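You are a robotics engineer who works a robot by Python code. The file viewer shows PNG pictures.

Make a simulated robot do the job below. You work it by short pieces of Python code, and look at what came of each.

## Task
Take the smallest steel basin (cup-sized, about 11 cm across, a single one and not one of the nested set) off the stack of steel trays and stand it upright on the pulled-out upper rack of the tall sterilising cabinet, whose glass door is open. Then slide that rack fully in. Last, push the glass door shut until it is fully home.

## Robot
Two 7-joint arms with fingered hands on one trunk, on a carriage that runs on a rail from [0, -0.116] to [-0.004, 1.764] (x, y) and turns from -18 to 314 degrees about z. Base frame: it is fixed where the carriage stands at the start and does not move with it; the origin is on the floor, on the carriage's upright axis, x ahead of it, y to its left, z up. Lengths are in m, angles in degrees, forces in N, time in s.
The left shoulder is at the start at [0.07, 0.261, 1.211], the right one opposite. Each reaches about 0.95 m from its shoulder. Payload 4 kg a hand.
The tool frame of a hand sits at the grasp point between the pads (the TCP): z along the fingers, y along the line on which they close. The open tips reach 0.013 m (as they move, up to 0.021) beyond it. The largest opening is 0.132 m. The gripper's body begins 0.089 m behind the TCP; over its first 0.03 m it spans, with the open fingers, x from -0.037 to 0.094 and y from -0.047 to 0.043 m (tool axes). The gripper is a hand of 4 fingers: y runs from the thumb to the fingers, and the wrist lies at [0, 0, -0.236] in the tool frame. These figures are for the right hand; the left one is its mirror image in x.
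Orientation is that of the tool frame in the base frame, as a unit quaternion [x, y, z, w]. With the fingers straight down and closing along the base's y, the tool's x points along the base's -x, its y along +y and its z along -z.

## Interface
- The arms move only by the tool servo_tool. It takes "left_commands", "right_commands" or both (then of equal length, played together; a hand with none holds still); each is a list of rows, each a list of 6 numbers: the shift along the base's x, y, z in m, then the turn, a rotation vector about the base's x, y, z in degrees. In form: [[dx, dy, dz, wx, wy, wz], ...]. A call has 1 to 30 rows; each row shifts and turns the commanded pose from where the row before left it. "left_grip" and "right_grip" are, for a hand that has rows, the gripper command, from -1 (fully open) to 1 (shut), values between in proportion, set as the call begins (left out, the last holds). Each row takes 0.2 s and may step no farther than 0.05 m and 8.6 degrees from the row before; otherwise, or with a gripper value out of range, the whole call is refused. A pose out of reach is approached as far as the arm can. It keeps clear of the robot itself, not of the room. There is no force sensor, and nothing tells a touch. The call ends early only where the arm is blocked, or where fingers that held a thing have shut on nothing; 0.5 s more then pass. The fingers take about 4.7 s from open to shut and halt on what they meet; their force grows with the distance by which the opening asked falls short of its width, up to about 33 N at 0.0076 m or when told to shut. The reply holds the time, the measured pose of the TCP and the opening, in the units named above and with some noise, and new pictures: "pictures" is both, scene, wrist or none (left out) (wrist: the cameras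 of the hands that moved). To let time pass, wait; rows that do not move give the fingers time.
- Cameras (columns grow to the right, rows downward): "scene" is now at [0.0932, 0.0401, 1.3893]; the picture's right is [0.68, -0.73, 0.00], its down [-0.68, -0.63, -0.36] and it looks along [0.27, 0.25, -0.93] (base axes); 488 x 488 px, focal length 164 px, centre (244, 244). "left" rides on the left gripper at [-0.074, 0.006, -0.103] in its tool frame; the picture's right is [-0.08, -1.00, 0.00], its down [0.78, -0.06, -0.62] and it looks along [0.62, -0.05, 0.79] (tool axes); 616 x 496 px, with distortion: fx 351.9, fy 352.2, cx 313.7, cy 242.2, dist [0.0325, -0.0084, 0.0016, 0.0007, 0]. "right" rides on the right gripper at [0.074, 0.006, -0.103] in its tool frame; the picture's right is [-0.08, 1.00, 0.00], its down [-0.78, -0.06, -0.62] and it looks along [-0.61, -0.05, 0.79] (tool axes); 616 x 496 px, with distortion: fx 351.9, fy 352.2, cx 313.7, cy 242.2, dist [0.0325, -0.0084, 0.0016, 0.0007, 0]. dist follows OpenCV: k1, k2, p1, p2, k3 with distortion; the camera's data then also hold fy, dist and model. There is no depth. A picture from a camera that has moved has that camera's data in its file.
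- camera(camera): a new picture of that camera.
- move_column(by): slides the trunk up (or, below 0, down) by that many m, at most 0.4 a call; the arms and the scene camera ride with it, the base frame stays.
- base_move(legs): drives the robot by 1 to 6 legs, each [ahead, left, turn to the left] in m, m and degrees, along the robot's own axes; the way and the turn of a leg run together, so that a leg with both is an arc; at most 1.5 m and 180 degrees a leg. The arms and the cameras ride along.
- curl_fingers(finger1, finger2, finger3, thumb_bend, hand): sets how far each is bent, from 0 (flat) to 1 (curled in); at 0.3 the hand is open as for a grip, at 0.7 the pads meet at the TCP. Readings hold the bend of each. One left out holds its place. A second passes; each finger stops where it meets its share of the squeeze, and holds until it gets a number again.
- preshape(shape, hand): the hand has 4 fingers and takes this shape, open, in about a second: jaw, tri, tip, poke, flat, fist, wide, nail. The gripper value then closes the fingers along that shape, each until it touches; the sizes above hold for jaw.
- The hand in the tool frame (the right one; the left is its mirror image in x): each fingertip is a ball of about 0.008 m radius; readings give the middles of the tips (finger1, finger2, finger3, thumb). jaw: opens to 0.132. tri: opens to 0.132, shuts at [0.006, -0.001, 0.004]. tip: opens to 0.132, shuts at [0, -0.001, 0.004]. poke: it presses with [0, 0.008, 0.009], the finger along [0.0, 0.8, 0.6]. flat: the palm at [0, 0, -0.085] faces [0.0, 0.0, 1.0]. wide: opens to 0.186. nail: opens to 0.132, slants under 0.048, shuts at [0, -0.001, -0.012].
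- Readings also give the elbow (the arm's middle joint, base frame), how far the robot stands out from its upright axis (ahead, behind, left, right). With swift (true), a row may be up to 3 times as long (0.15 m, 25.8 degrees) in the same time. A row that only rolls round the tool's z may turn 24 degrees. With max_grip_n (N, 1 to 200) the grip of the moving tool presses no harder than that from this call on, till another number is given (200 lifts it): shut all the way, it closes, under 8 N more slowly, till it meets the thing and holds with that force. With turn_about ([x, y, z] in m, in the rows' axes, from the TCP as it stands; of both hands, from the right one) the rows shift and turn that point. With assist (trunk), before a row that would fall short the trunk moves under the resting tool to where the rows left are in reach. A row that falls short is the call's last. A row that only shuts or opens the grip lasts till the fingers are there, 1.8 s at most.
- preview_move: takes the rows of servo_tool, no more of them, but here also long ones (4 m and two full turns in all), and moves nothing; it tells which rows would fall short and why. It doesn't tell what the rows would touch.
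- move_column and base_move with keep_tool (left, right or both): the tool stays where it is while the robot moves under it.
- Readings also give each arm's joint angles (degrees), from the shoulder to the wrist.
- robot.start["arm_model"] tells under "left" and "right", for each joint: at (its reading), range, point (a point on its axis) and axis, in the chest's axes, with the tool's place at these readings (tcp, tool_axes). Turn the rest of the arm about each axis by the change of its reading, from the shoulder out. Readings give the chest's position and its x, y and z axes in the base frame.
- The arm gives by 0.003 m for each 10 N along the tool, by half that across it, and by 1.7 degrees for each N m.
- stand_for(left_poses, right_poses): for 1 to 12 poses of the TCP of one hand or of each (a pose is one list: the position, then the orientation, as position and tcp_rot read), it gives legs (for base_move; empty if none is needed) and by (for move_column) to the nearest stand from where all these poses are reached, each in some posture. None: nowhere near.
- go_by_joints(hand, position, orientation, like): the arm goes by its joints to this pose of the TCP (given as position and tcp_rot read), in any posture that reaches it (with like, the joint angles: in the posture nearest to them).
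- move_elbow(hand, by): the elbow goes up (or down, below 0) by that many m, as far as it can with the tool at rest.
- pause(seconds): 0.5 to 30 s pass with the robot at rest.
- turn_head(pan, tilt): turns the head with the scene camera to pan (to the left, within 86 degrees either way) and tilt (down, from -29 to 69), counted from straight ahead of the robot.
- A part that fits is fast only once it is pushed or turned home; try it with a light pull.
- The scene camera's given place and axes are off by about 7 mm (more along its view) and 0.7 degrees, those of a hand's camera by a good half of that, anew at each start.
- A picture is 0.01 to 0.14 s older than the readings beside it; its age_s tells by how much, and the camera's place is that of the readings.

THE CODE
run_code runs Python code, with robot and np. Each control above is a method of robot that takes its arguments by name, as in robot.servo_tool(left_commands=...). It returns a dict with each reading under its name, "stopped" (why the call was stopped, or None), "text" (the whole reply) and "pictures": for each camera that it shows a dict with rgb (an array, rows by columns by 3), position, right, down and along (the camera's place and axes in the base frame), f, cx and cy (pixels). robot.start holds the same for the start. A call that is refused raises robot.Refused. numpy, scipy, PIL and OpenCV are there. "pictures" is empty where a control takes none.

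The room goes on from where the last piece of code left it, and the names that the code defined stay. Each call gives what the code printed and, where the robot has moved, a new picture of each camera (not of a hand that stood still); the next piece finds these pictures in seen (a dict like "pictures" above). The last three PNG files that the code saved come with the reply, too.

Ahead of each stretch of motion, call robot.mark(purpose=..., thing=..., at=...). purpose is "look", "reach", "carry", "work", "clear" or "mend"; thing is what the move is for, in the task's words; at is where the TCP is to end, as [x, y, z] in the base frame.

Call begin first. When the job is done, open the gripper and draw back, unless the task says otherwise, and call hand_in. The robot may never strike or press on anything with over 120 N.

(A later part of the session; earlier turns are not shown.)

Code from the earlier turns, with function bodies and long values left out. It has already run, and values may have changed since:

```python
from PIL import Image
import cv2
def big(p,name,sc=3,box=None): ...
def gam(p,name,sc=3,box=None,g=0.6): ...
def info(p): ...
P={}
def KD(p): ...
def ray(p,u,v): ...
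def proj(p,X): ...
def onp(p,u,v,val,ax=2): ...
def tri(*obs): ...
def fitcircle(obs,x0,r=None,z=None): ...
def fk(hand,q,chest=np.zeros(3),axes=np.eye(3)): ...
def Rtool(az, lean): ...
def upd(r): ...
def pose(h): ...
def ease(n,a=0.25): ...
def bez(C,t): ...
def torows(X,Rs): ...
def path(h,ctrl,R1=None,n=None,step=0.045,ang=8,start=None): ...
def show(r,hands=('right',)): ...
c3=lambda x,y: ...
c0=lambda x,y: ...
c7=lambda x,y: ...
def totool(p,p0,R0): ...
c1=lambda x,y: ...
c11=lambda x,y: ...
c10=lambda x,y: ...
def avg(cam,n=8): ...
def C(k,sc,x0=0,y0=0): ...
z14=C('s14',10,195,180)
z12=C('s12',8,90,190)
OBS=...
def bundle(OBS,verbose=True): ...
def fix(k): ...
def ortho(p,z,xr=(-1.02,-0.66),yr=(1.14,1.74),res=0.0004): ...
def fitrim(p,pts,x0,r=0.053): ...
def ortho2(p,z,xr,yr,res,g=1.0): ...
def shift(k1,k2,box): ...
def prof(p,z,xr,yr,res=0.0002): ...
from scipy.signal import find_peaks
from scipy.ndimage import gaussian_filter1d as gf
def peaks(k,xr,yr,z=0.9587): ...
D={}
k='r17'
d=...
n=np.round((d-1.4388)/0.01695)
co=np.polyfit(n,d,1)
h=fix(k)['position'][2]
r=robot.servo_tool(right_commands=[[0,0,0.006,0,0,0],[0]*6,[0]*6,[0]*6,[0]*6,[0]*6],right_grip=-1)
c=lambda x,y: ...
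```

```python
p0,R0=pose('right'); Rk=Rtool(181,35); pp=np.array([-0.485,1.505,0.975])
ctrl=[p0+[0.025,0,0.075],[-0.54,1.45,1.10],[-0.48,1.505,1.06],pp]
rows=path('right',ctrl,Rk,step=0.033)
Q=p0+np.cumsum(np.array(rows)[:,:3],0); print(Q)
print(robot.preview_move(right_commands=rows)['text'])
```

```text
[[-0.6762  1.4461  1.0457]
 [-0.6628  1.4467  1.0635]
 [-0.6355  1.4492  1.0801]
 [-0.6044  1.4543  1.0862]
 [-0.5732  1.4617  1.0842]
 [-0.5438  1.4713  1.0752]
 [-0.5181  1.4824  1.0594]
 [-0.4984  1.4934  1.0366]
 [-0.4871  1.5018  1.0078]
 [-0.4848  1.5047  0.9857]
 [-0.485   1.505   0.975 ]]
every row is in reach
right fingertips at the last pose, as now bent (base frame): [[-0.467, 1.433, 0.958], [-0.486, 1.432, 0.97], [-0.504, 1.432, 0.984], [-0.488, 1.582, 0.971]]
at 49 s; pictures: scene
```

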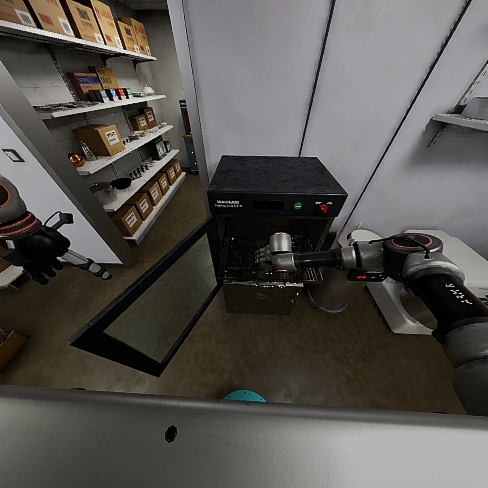

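```python
robot.mark(purpose='reach',thing='upper rack',at=pp.tolist())
r=robot.servo_tool(right_commands=rows); show(r)
P['r19']=avg('right',4); P['s19']=avg('scene',3); gam(P['r19'],'a.png',2.5,None,0.5); gam(P['s19'],'b.png',9,(195,180,345,320),0.5)
```

```text
stopped: None t 51.8
  right position [-0.4842, 1.5064, 0.9745]
  right tcp_rot [0.953, 0.008, -0.302, 0.003]
  right opening 0.1317
  right bend [0.3, 0.3, 0.3, 0.26]
  right fingertips [[0.0226, 0.0739, 0.0046], [-0.0001, 0.0743, 0.006], [-0.0227, 0.0741, 0.0049], [0.0005, -0.0763, 0.0037]]
  right joint angles [64.5, 39.5, -125.1, 122.3, 4.6, -74.1, 24.2]
  right elbow [-0.3369, 1.8191, 1.308]
  robot x, y, heading [-0.0048, 1.3387, 179.5]
  chest position [-0.0025, 1.338, 1.4514]
  stands out [0.513, 0.219, 1.666, 0.635]
right noise 2.6747929566613844 [0. 0. 0.]
scene noise 0.5317314612551457 [0. 0. 0.]
at 52 s; pictures: scene, right, a.png, b.png
```

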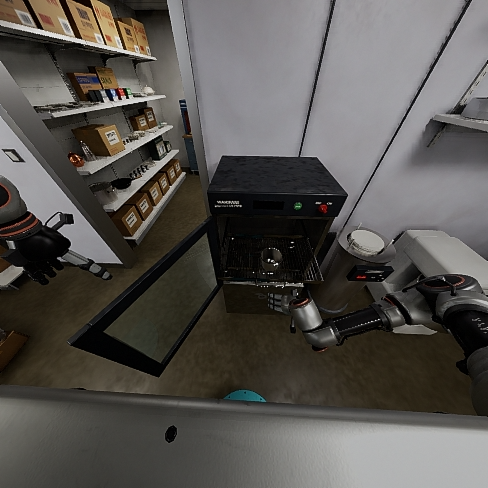

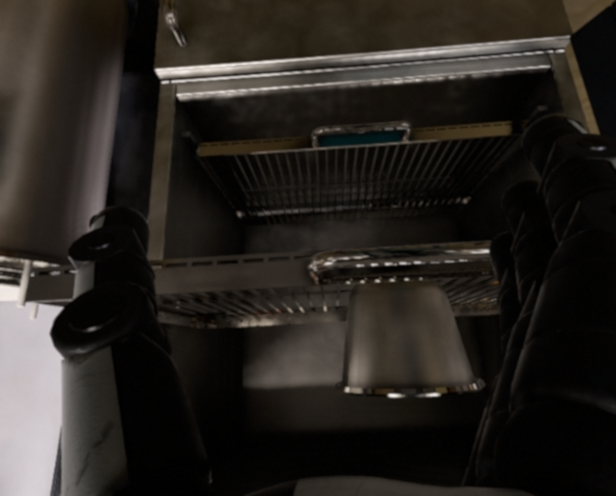

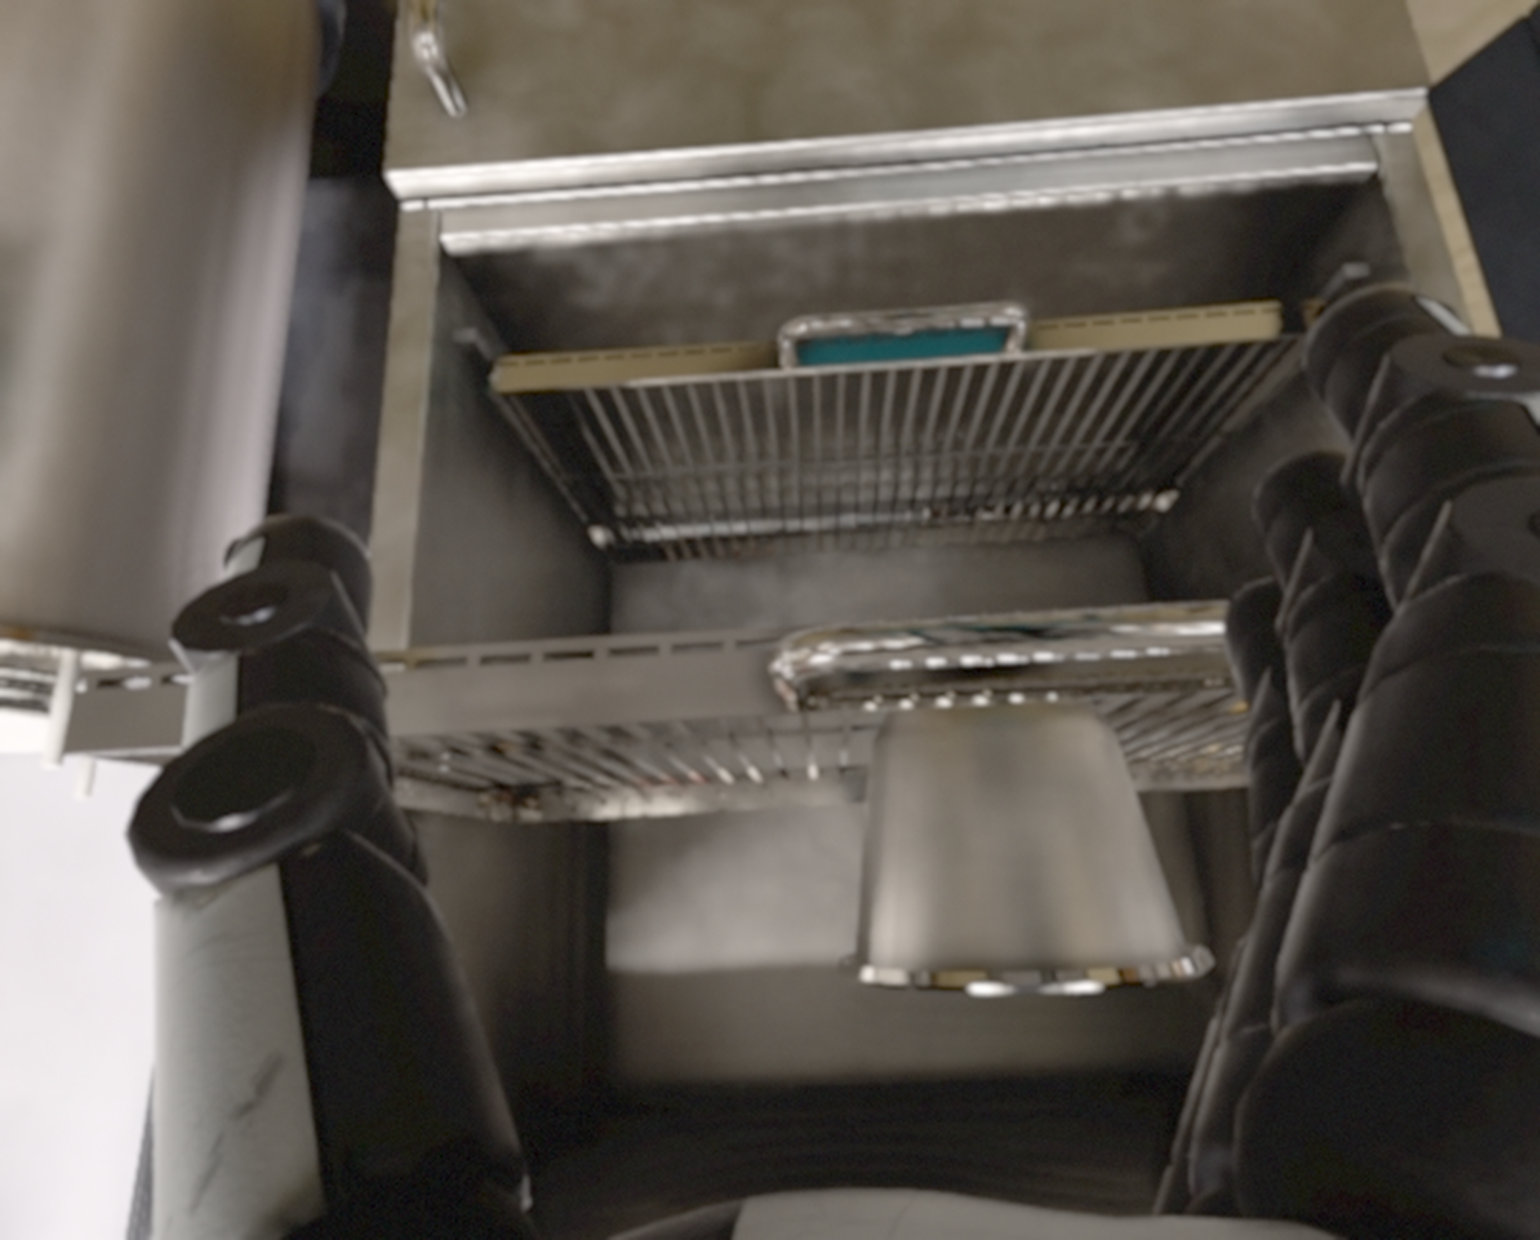

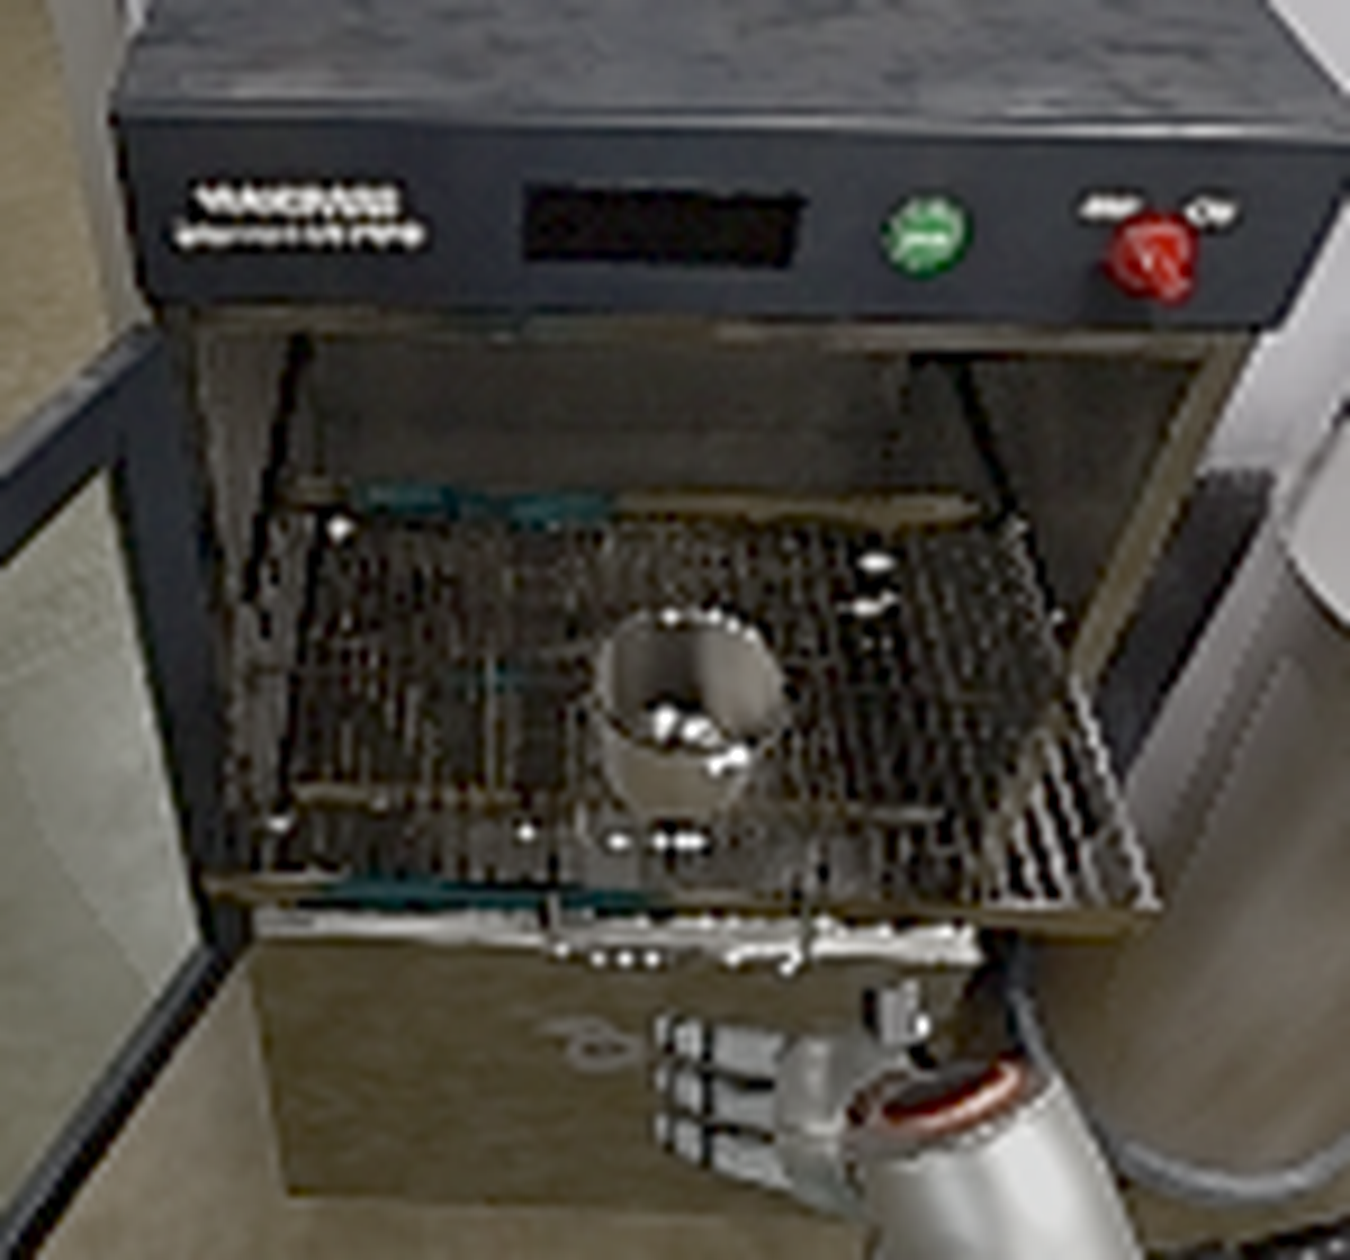

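```python
h19=C('r19',2.5);h16=C('r16',2.5);z19=C('s19',9,195,180);h15=C('r15',2.5)
for k in('rackBR','pot','traylow'): OBS.pop(k,None)
OBS['rackFR']+=[h19(62,757),z19(1158,907)]
OBS['handleR']+=[h19(790,658),z19(800,962)]
OBS['lowrackR']=[h19(495,393),h16(247,133),z14(1052,897)]
OBS['lowrackL']=[h19(1325,335),h16(1372,60),z14(292,868)]
OBS['lowdoorTR']=[h19(385,173),z14(1090,1068),z12(1363,928),z19(980,961)]
OBS['lowdoorTL']=[h19(1428,87),z14(278,1040),z12(697,1163)]
OBS['lowhandle']+=[h19(426,45),z19(922,1025)]
OBS['green']+=[z19(925,236)]
X,CS,MT=bundle(OBS)
zl=X['lowrackR'][2]-(X['rackFR'][2]-X['handleR'][2]); print('lower handle',onp(CS['r19'],*h19(905,318)[1:],zl))
print('handle bottom/top',onp(CS['r19'],*h19(1000,611)[1:],X['handleR'][0],0),onp(CS['r19'],*h19(1000,668)[1:],X['handleR'][0],0))
print('lip bottom/top',onp(CS['r19'],*h19(600,636)[1:],X['rackFR'][0],0),onp(CS['r19'],*h19(600,725)[1:],X['rackFR'][0],0))
print('opening top',onp(CS['s19'],*z19(700,348)[1:],-0.803,0),'header bottom',onp(CS['s19'],*z19(700,320)[1:],-0.785,0))
```

```text
s [-0.0015 -0.0014 -0.0123] [ 0.0685  0.261  -0.0796]
r [-0.0002 -0.0005 -0.0006] [-0.0305  0.0206  0.0549]
l [-0.0014 -0.0017 -0.0021] [-0.0449 -0.1976 -0.0676]
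backnear [-1.2494  1.1405  1.3351] [[0.0, -0.4], [0.3, -0.1], [0.4, 0.1], [-0.4, -0.3], [0.2, 0.2], [-0.1, 0.2]]
backfar [-1.2583  1.7374  1.3339] [[0.2, 0.1], [-0.5, -0.7], [-0.3, -0.4], [-0.7, 0.1], [1.7, -0.1]]
frontnear [-0.7811  1.1433  1.3337] [[0.1, 0.1], [-0.4, -0.2], [0.3, 0.0]]
frontfar [-0.7903  1.7404  1.3324] [[-0.0, -0.0], [-0.0, -0.0]]
green [-0.7794  1.543   1.2765] [[0.3, 0.4], [-0.1, -0.2], [-0.0, 0.1], [0.1, -0.1]]
screw1 [-0.7995  1.1386  1.2418] [[-0.0, -0.0], [-0.0, -0.0]]
screw2 [-0.7909  1.1308  1.3184] [[0.1, 0.1], [0.0, 0.1]]
doorTO [-0.2268  0.8943  1.2128] [[-0.6, -0.5], [-0.4, 0.1], [0.1, 0.4], [0.3, 0.2]]
doorTI [-0.2211  0.9094  1.2133] [[0.2, 0.0], [-0.3, -0.1], [0.2, -0.5]]
seamO [-0.273   0.9142  1.2136] [[0.3, -0.2], [-0.6, 0.2], [0.3, 0.0]]
seamI [-0.2667  0.9295  1.2139] [[0.2, 0.2], [0.1, -0.3], [-0.2, -0.2]]
doorBI [-0.2209  0.908   0.6251] [[-0.0, -0.0], [-0.0, 0.0]]
hingeTO [-0.7755  1.1438  1.2138] [[-0.0, -0.5], [0.6, -0.7], [-0.4, 0.1]]
counter [0.3539 0.7891 0.8419] [[-0.1, -0.1], [-0.1, 0.3], [-0.1, 0.2], [-0.2, 0.7], [-0.0, -0.2]]
rackFR [-0.5927  1.704   0.9762] [[0.5, -0.9], [-0.4, 0.0], [-0.2, -0.2], [-0.2, -0.3], [-0.2, 0.1]]
handleR [-0.5551  1.5081  0.97  ] [[-0.2, 0.4], [0.3, 0.0], [0.2, 0.1], [0.2, 0.0], [0.2, -0.3]]
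handleL [-0.549   1.3767  0.9744] [[-0.0, -0.2], [-0.4, 0.2], [0.3, -0.1]]
rackBL [-0.9047  1.1872  0.9877] [[0.0, 0.4], [0.0, 0.3]]
lowhandle [-0.7417  1.7007  0.5617] [[-0.3, 0.4], [-0.1, 0.4], [0.2, 0.3], [0.3, 0.4], [0.1, 1.0], [0.1, 0.4]]
lowBL [-0.7786  1.1409  0.0795] [[-0.1, -0.1], [-0.1, -0.4], [0.5, 0.1], [-0.2, 0.1]]
lowrackR [-0.8504  1.6959  0.7165] [[-0.7, 0.1], [0.0, -0.0], [-1.0, -0.1]]
lowrackL [-0.8616  1.1706  0.7063] [[0.9, -0.7], [-0.1, 0.3], [2.2, -0.4]]
lowdoorTR [-0.779   1.7393  0.6096] [[-0.5, 0.0], [-0.5, -0.2], [0.3, 0.1], [-0.4, -0.1]]
lowdoorTL [-0.7652  1.1505  0.6184] [[-0.0, 0.1], [0.1, 0.2], [-0.1, -0.0]]
lower handle [-0.8081  1.4386  0.7102]
handle bottom/top [-0.5551  1.4603  0.9617] [-0.5551  1.4618  0.9748]
lip bottom/top [-0.5927  1.5608  0.9518] [-0.5927  1.5604  0.9762]
opening top [-0.803   1.4448  1.1871] header bottom [-0.785   1.4395  1.2181]
at 52 s; pictures: none, as the robot has not moved
```

```python
p0,R0=pose('right'); c0_=np.array([-0.517,1.511,0.945])
rows=[[-0.004,0.001,-0.008,0,0,0],[-0.009,0.002,-0.012,0,0,0],[-0.011,0.001,-0.007,0,0,0]]
rows.append(np.r_[c0_-p0-np.array(rows)[:,:3].sum(0),0,0,0].tolist())
st=np.array([7,7,9,12,15,18,20,20,20,20,20,20,19,17,14,11,8,5,3.]); st*=0.265/st.sum()
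rows+=[[-d,-d*0.015,0,0,0,0] for d in st]; print(len(rows),rows[3])
pv=robot.preview_move(right_commands=rows)['text']; print(pv)
if pv.startswith('every row'):
    robot.mark(purpose='work',thing='upper rack',at=[-0.787,1.507,0.945])
    r=robot.servo_tool(right_commands=rows); show(r); cmd=p0+np.array(rows)[:,:3].sum(0); print('commanded',cmd)
    P['r20']=avg('right',4); P['s20']=avg('scene',3); gam(P['r20'],'a.png',2.5,None,0.5); gam(P['s20'],'b.png',9,(195,180,345,320),0.5)
```

```text
23 [-0.008799999999999995, 0.0005999999999999374, -0.002500000000000082, 0.0, 0.0, 0.0]
every row is in reach
right fingertips at the last pose, as now bent (base frame): [[-0.764, 1.433, 0.928], [-0.784, 1.433, 0.941], [-0.802, 1.433, 0.955], [-0.785, 1.583, 0.942]]
stopped: None t 56.8
  right position [-0.7814, 1.5074, 0.9443]
  right tcp_rot [0.953, 0.01, -0.302, 0.002]
  right opening 0.1317
  right bend [0.3, 0.3, 0.28, 0.26]
  right fingertips [[0.0226, 0.0739, 0.0046], [-0.0001, 0.0743, 0.006], [-0.0226, 0.0753, 0.0056], [0.0005, -0.0763, 0.0037]]
  right joint angles [71.6, 16.4, -122.8, 62.5, 40.1, -35.0, -1.5]
  right elbow [-0.4142, 1.683, 1.3149]
  robot x, y, heading [-0.0048, 1.3387, 179.5]
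  chest position [-0.0025, 1.3379, 1.451]
  stands out [0.811, 0.219, 1.666, 0.635]
commanded [-0.782  1.507  0.945]
right noise 0.9784997196601509 [0. 0. 0.]
scene noise 0.5319103609394381 [0. 0. 0.]
at 57 s; pictures: scene, right, a.png, b.png
```

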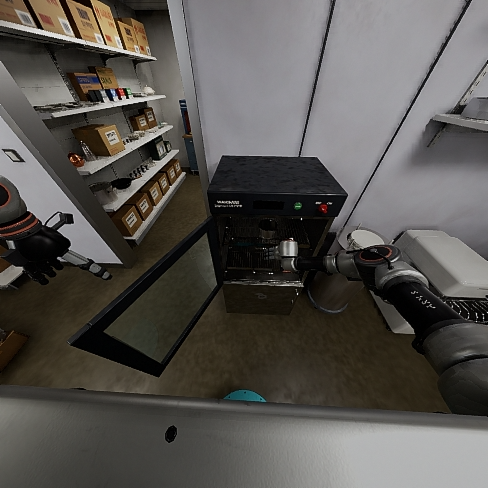

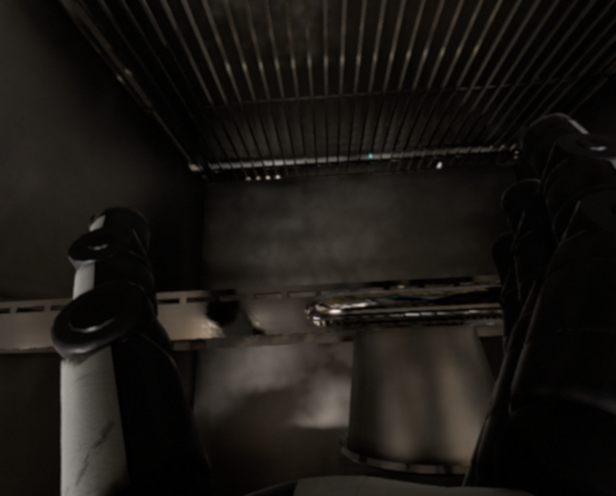

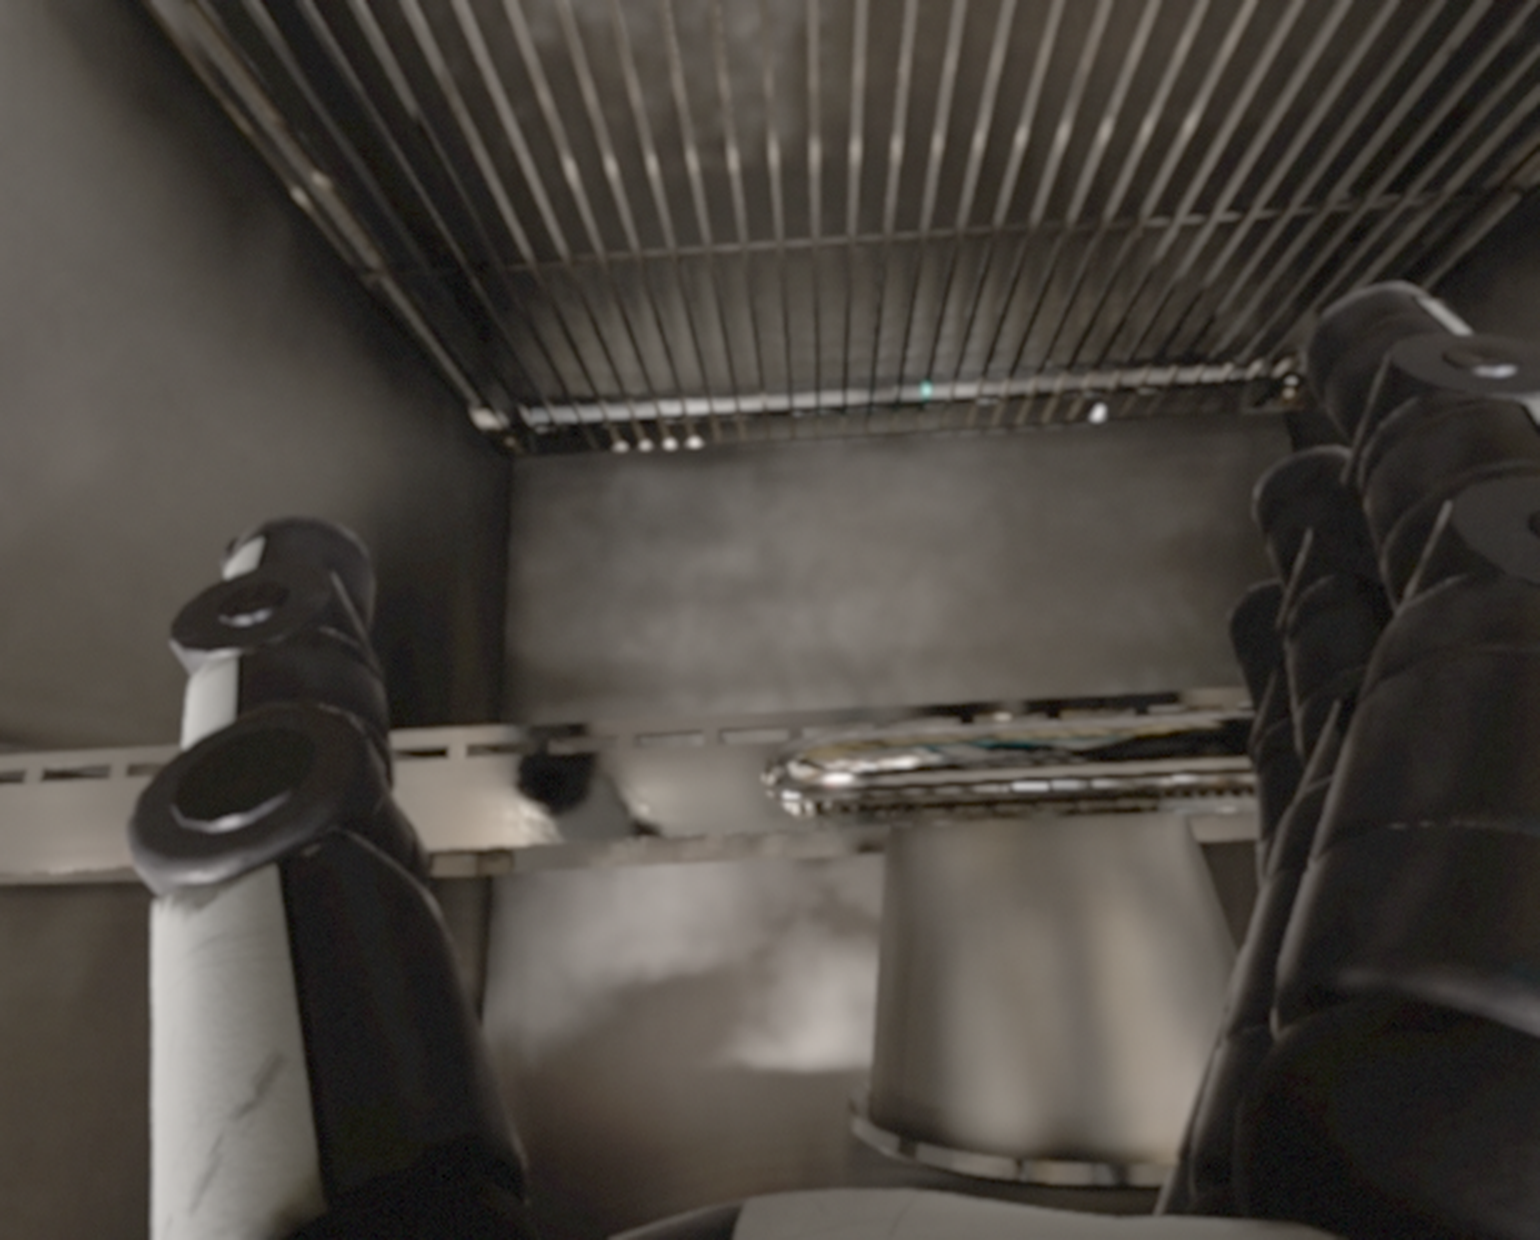

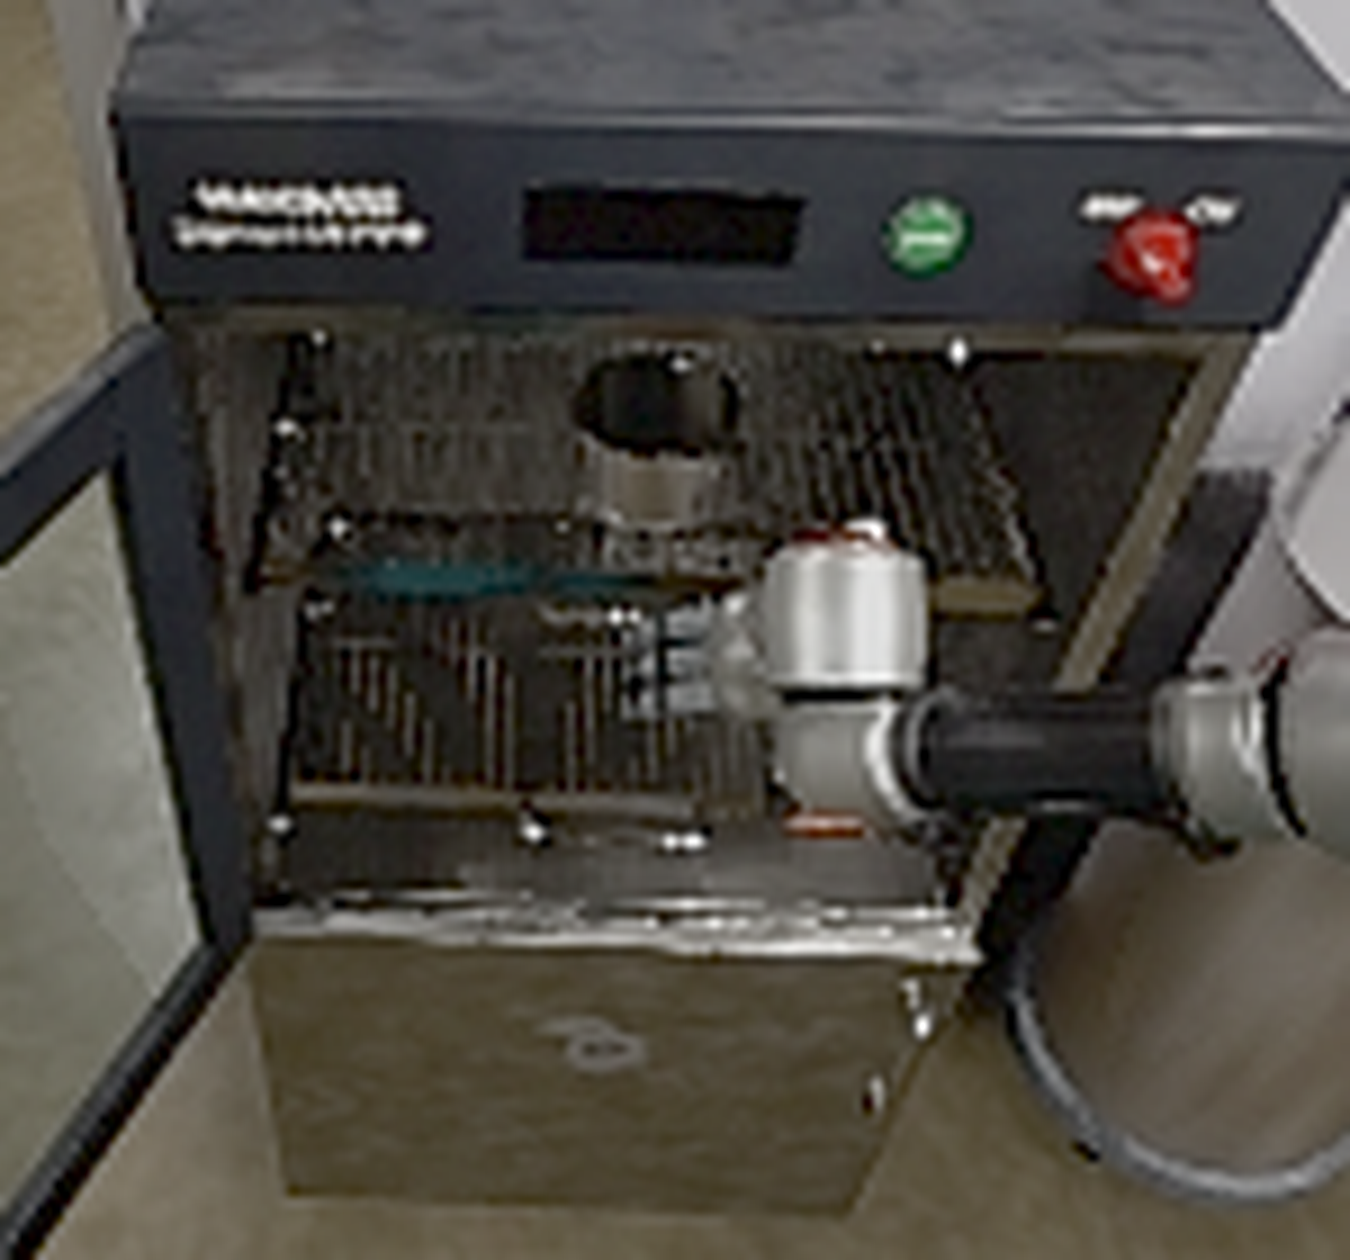

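```python
robot.mark(purpose='work',thing='upper rack',at=[-0.792,1.507,0.945])
rows=[[-0.003,0,0,0,0,0],[-0.003,0,0,0,0,0],[-0.002,0,0,0,0,0],[-0.002,0,0,0,0,0]]
r=robot.servo_tool(right_commands=rows); show(r); cmd=cmd+np.array(rows)[:,:3].sum(0); print('commanded',cmd)
P['r21']=avg('right',4); P['s21']=avg('scene',3)
print('handle in hand picture',shift('r20','r21',(290,280,480,345)),'lower rack',shift('r20','r21',(200,60,450,185)))
print('rack in scene',shift('s20','s21',(230,238,262,249)),shift('s20','s21',(256,218,280,238)))
gam(P['r21'],'a.png',2.5,None,0.5)
```

```text
stopped: None t 58.0
  right position [-0.7927, 1.5069, 0.9445]
  right tcp_rot [0.953, 0.01, -0.302, 0.002]
  right opening 0.1316
  right bend [0.3, 0.3, 0.3, 0.26]
  right fingertips [[0.0226, 0.0739, 0.0046], [-0.0001, 0.0743, 0.006], [-0.0224, 0.0733, 0.0044], [0.0005, -0.0763, 0.0037]]
  right joint angles [71.5, 14.8, -123.0, 59.3, 42.9, -33.7, -4.0]
  right elbow [-0.4147, 1.6709, 1.3205]
  robot x, y, heading [-0.0048, 1.3387, 179.5]
  chest position [-0.0027, 1.3379, 1.451]
  stands out [0.821, 0.219, 1.667, 0.635]
commanded [-0.792  1.507  0.945]
right noise 2.0944560190214934 [0. 0. 0.]
scene noise 0.5316680036839049 [0. 0. 0.]
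handle in hand picture (array([-1.57, -1.01], dtype=float32), 0.937) lower rack (array([-0.69, -3.26], dtype=float32), 0.857)
rack in scene (array([ 0.19, -0.07], dtype=float32), 0.615) (array([ 0.11, -0.96], dtype=float32), 0.953)
at 58 s; pictures: scene, right, a.png
```

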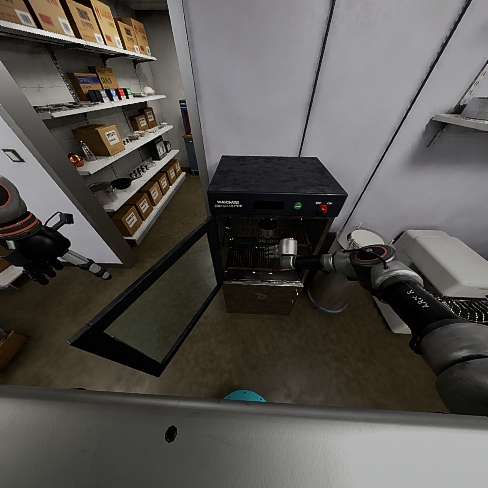

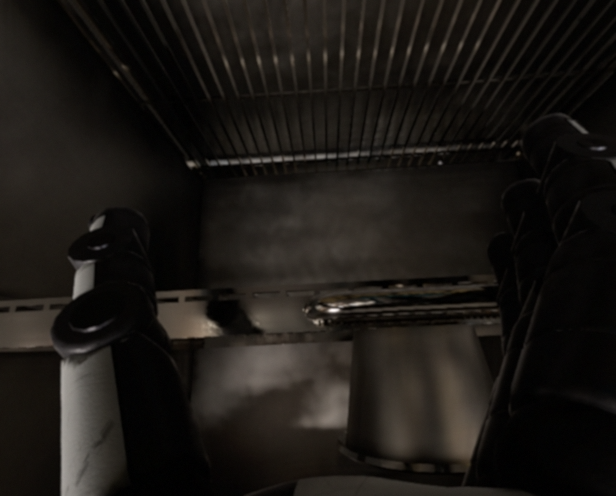

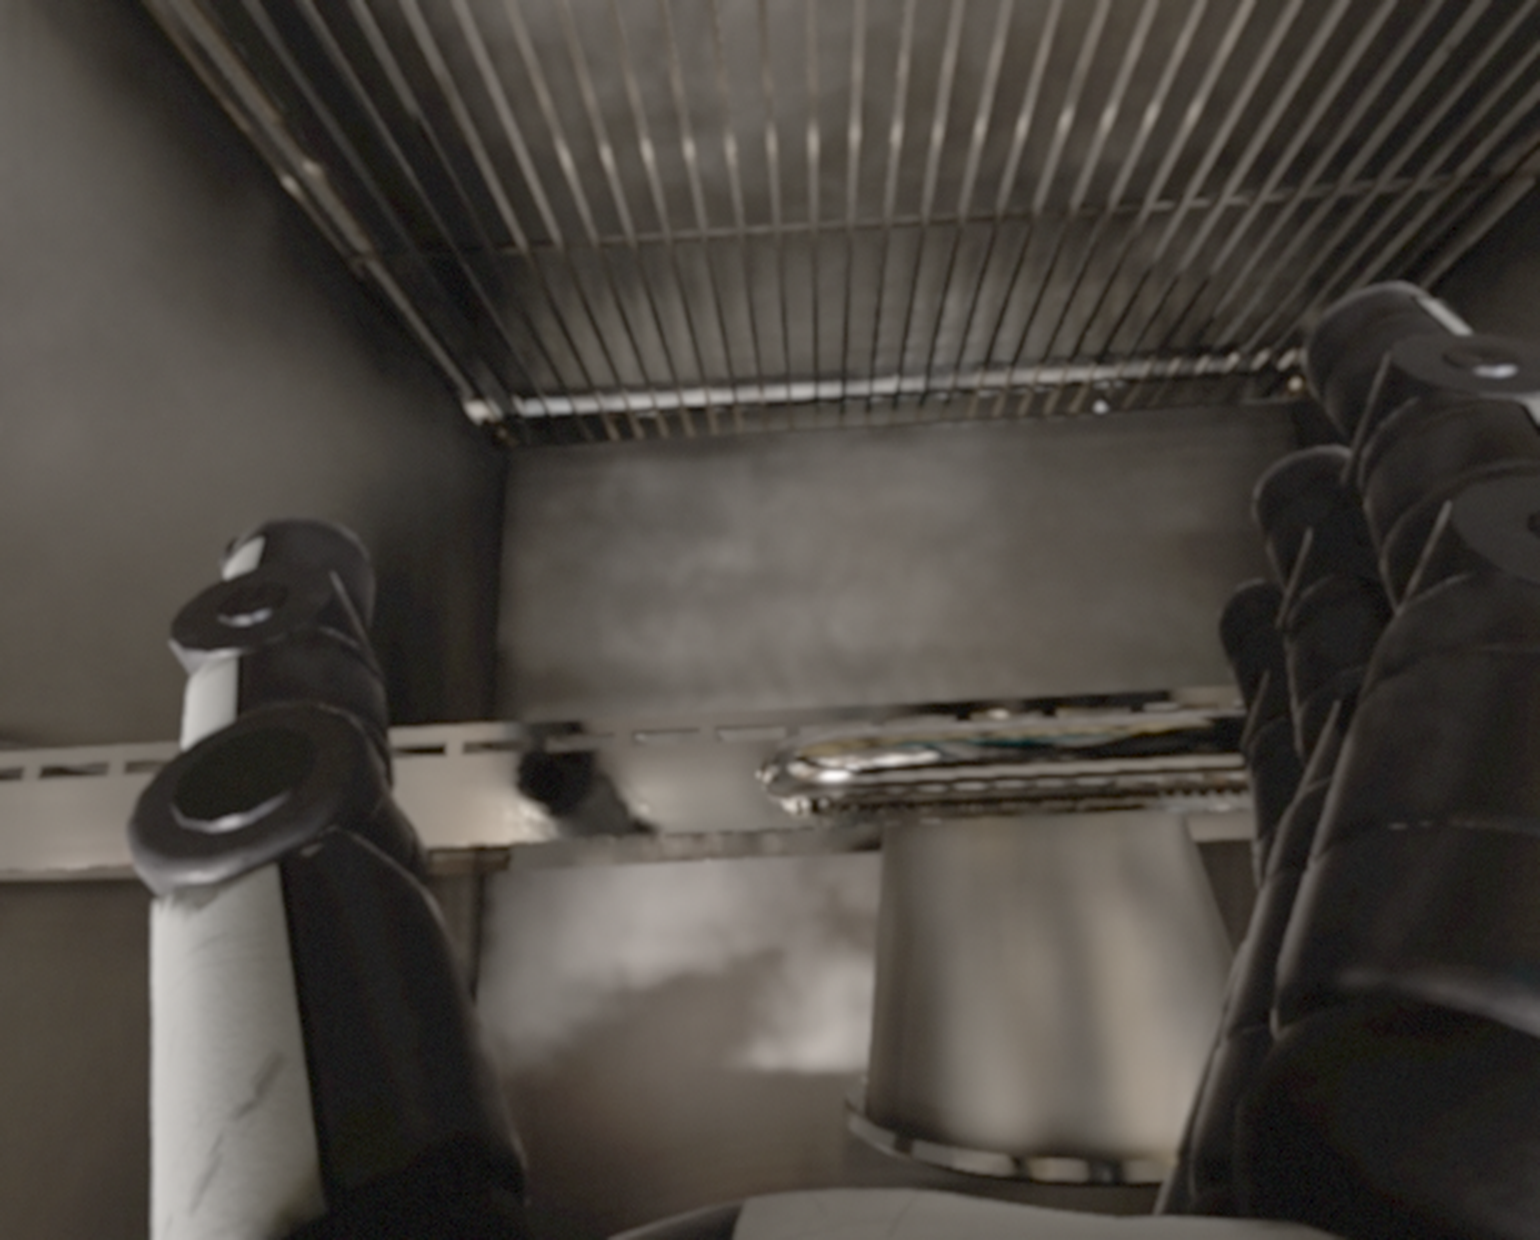

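```python
c=lambda x,y:(x/2.5-0.5,y/2.5-0.5); p=fix('r21')
w=[(523,246),(560,244),(596,242),(632,239),(667,236),(703,234),(740,231),(776,229),(813,226),(850,224),(886,221),(922,219),(958,216),(995,214),(1033,211),(1070,209),(1107,206),(1143,204),(1182,201)]
for z in(0.68,0.69,0.70,0.71):
    W=np.array([onp(p,*c(*q),z) for q in w]); print(z,W[:,0].mean(),np.diff(W[:,1]).mean())
print('upper lip now',onp(fix('s21'),195+1000/9,180+582/9,0.9762),'r20',onp(fix('s20'),195+1037/9-.5,180+584/9-.5,0.9762))
# slot pitch in the lip gives the distance of the lip
for k,a,b,n in(('r19',(405,663),(727,645),5),('r21',(23,771),(787,732),9)):
    print(k,fix(k)['position'],[ (x,round(np.linalg.norm(onp(fix(k),*c(*a),x,0)-onp(fix(k),*c(*b),x,0))/n,5)) for x in((-0.59,) if k=='r19' else (-0.845,-0.855,-0.865))])
```

```text
0.68 -1.036980353850567 -0.018085788025327024
0.69 -1.0250707059588366 -0.01749680128803414
0.7 -1.0131610580671058 -0.01690781455074127
0.71 -1.0012514101753751 -0.016318827813448376
upper lip now [-0.8378  1.6759  0.9762] r20 [-0.8413  1.698   0.9762]
r19 [-0.363   1.5029  1.0161] [(-0.59, np.float64(0.01737))]
r21 [-0.6713  1.5023  0.9871] [(-0.845, np.float64(0.01692)), (-0.855, np.float64(0.01789)), (-0.865, np.float64(0.01887))]
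at 58 s; pictures: none, as the robot has not moved
```

```python
robot.mark(purpose='work',thing='upper rack',at=[-0.798,1.507,0.945])
rows=[[-0.002,0,0,0,0,0]]*3
r=robot.servo_tool(right_commands=rows); show(r); cmd=cmd+np.array(rows)[:,:3].sum(0); print('commanded',cmd)
P['r22']=avg('right',4); P['s22']=avg('scene',3)
print('handle in hand picture',shift('r21','r22',(290,280,480,345)),'lower rack',shift('r21','r22',(200,60,450,185)))
print('rack in scene',shift('s21','s22',(230,238,262,249)),shift('s21','s22',(256,218,280,238)))
gam(P['r22'],'a.png',2.5,None,0.5)
Image.fromarray(np.vstack([cv2.resize((255*(P[k]['rgb'][212:256,218:318]/255.)**.5).astype(np.uint8),None,fx=11,fy=11,interpolation=cv2.INTER_CUBIC) for k in('s20','s21','s22')])).save('b.png')
```

```text
stopped: None t 58.8
  right position [-0.7944, 1.5073, 0.9453]
  right tcp_rot [0.953, 0.015, -0.302, 0.003]
  right opening 0.1316
  right bend [0.3, 0.3, 0.29, 0.26]
  right fingertips [[0.0226, 0.0739, 0.0046], [-0.0001, 0.0743, 0.006], [-0.0226, 0.0756, 0.0049], [0.0005, -0.0763, 0.0037]]
  right joint angles [71.3, 14.3, -123.2, 57.9, 43.9, -32.8, -5.4]
  right elbow [-0.4145, 1.6684, 1.3202]
  robot x, y, heading [-0.0048, 1.3387, 179.5]
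  chest position [-0.0021, 1.3381, 1.4502]
  stands out [0.823, 0.219, 1.667, 0.635]
commanded [-0.798  1.507  0.945]
right noise 1.0592487580428467 [0. 0. 0.]
scene noise 0.5325436544359973 [0. 0. 0.]
handle in hand picture (array([0.95, 0.59], dtype=float32), 0.971) lower rack (array([-0.38, -0.79], dtype=float32), 0.956)
rack in scene (array([ 1.03, -0.21], dtype=float32), 0.729) (array([-0.21, -0.22], dtype=float32), 0.964)
at 59 s; pictures: scene, a.png, b.png
```

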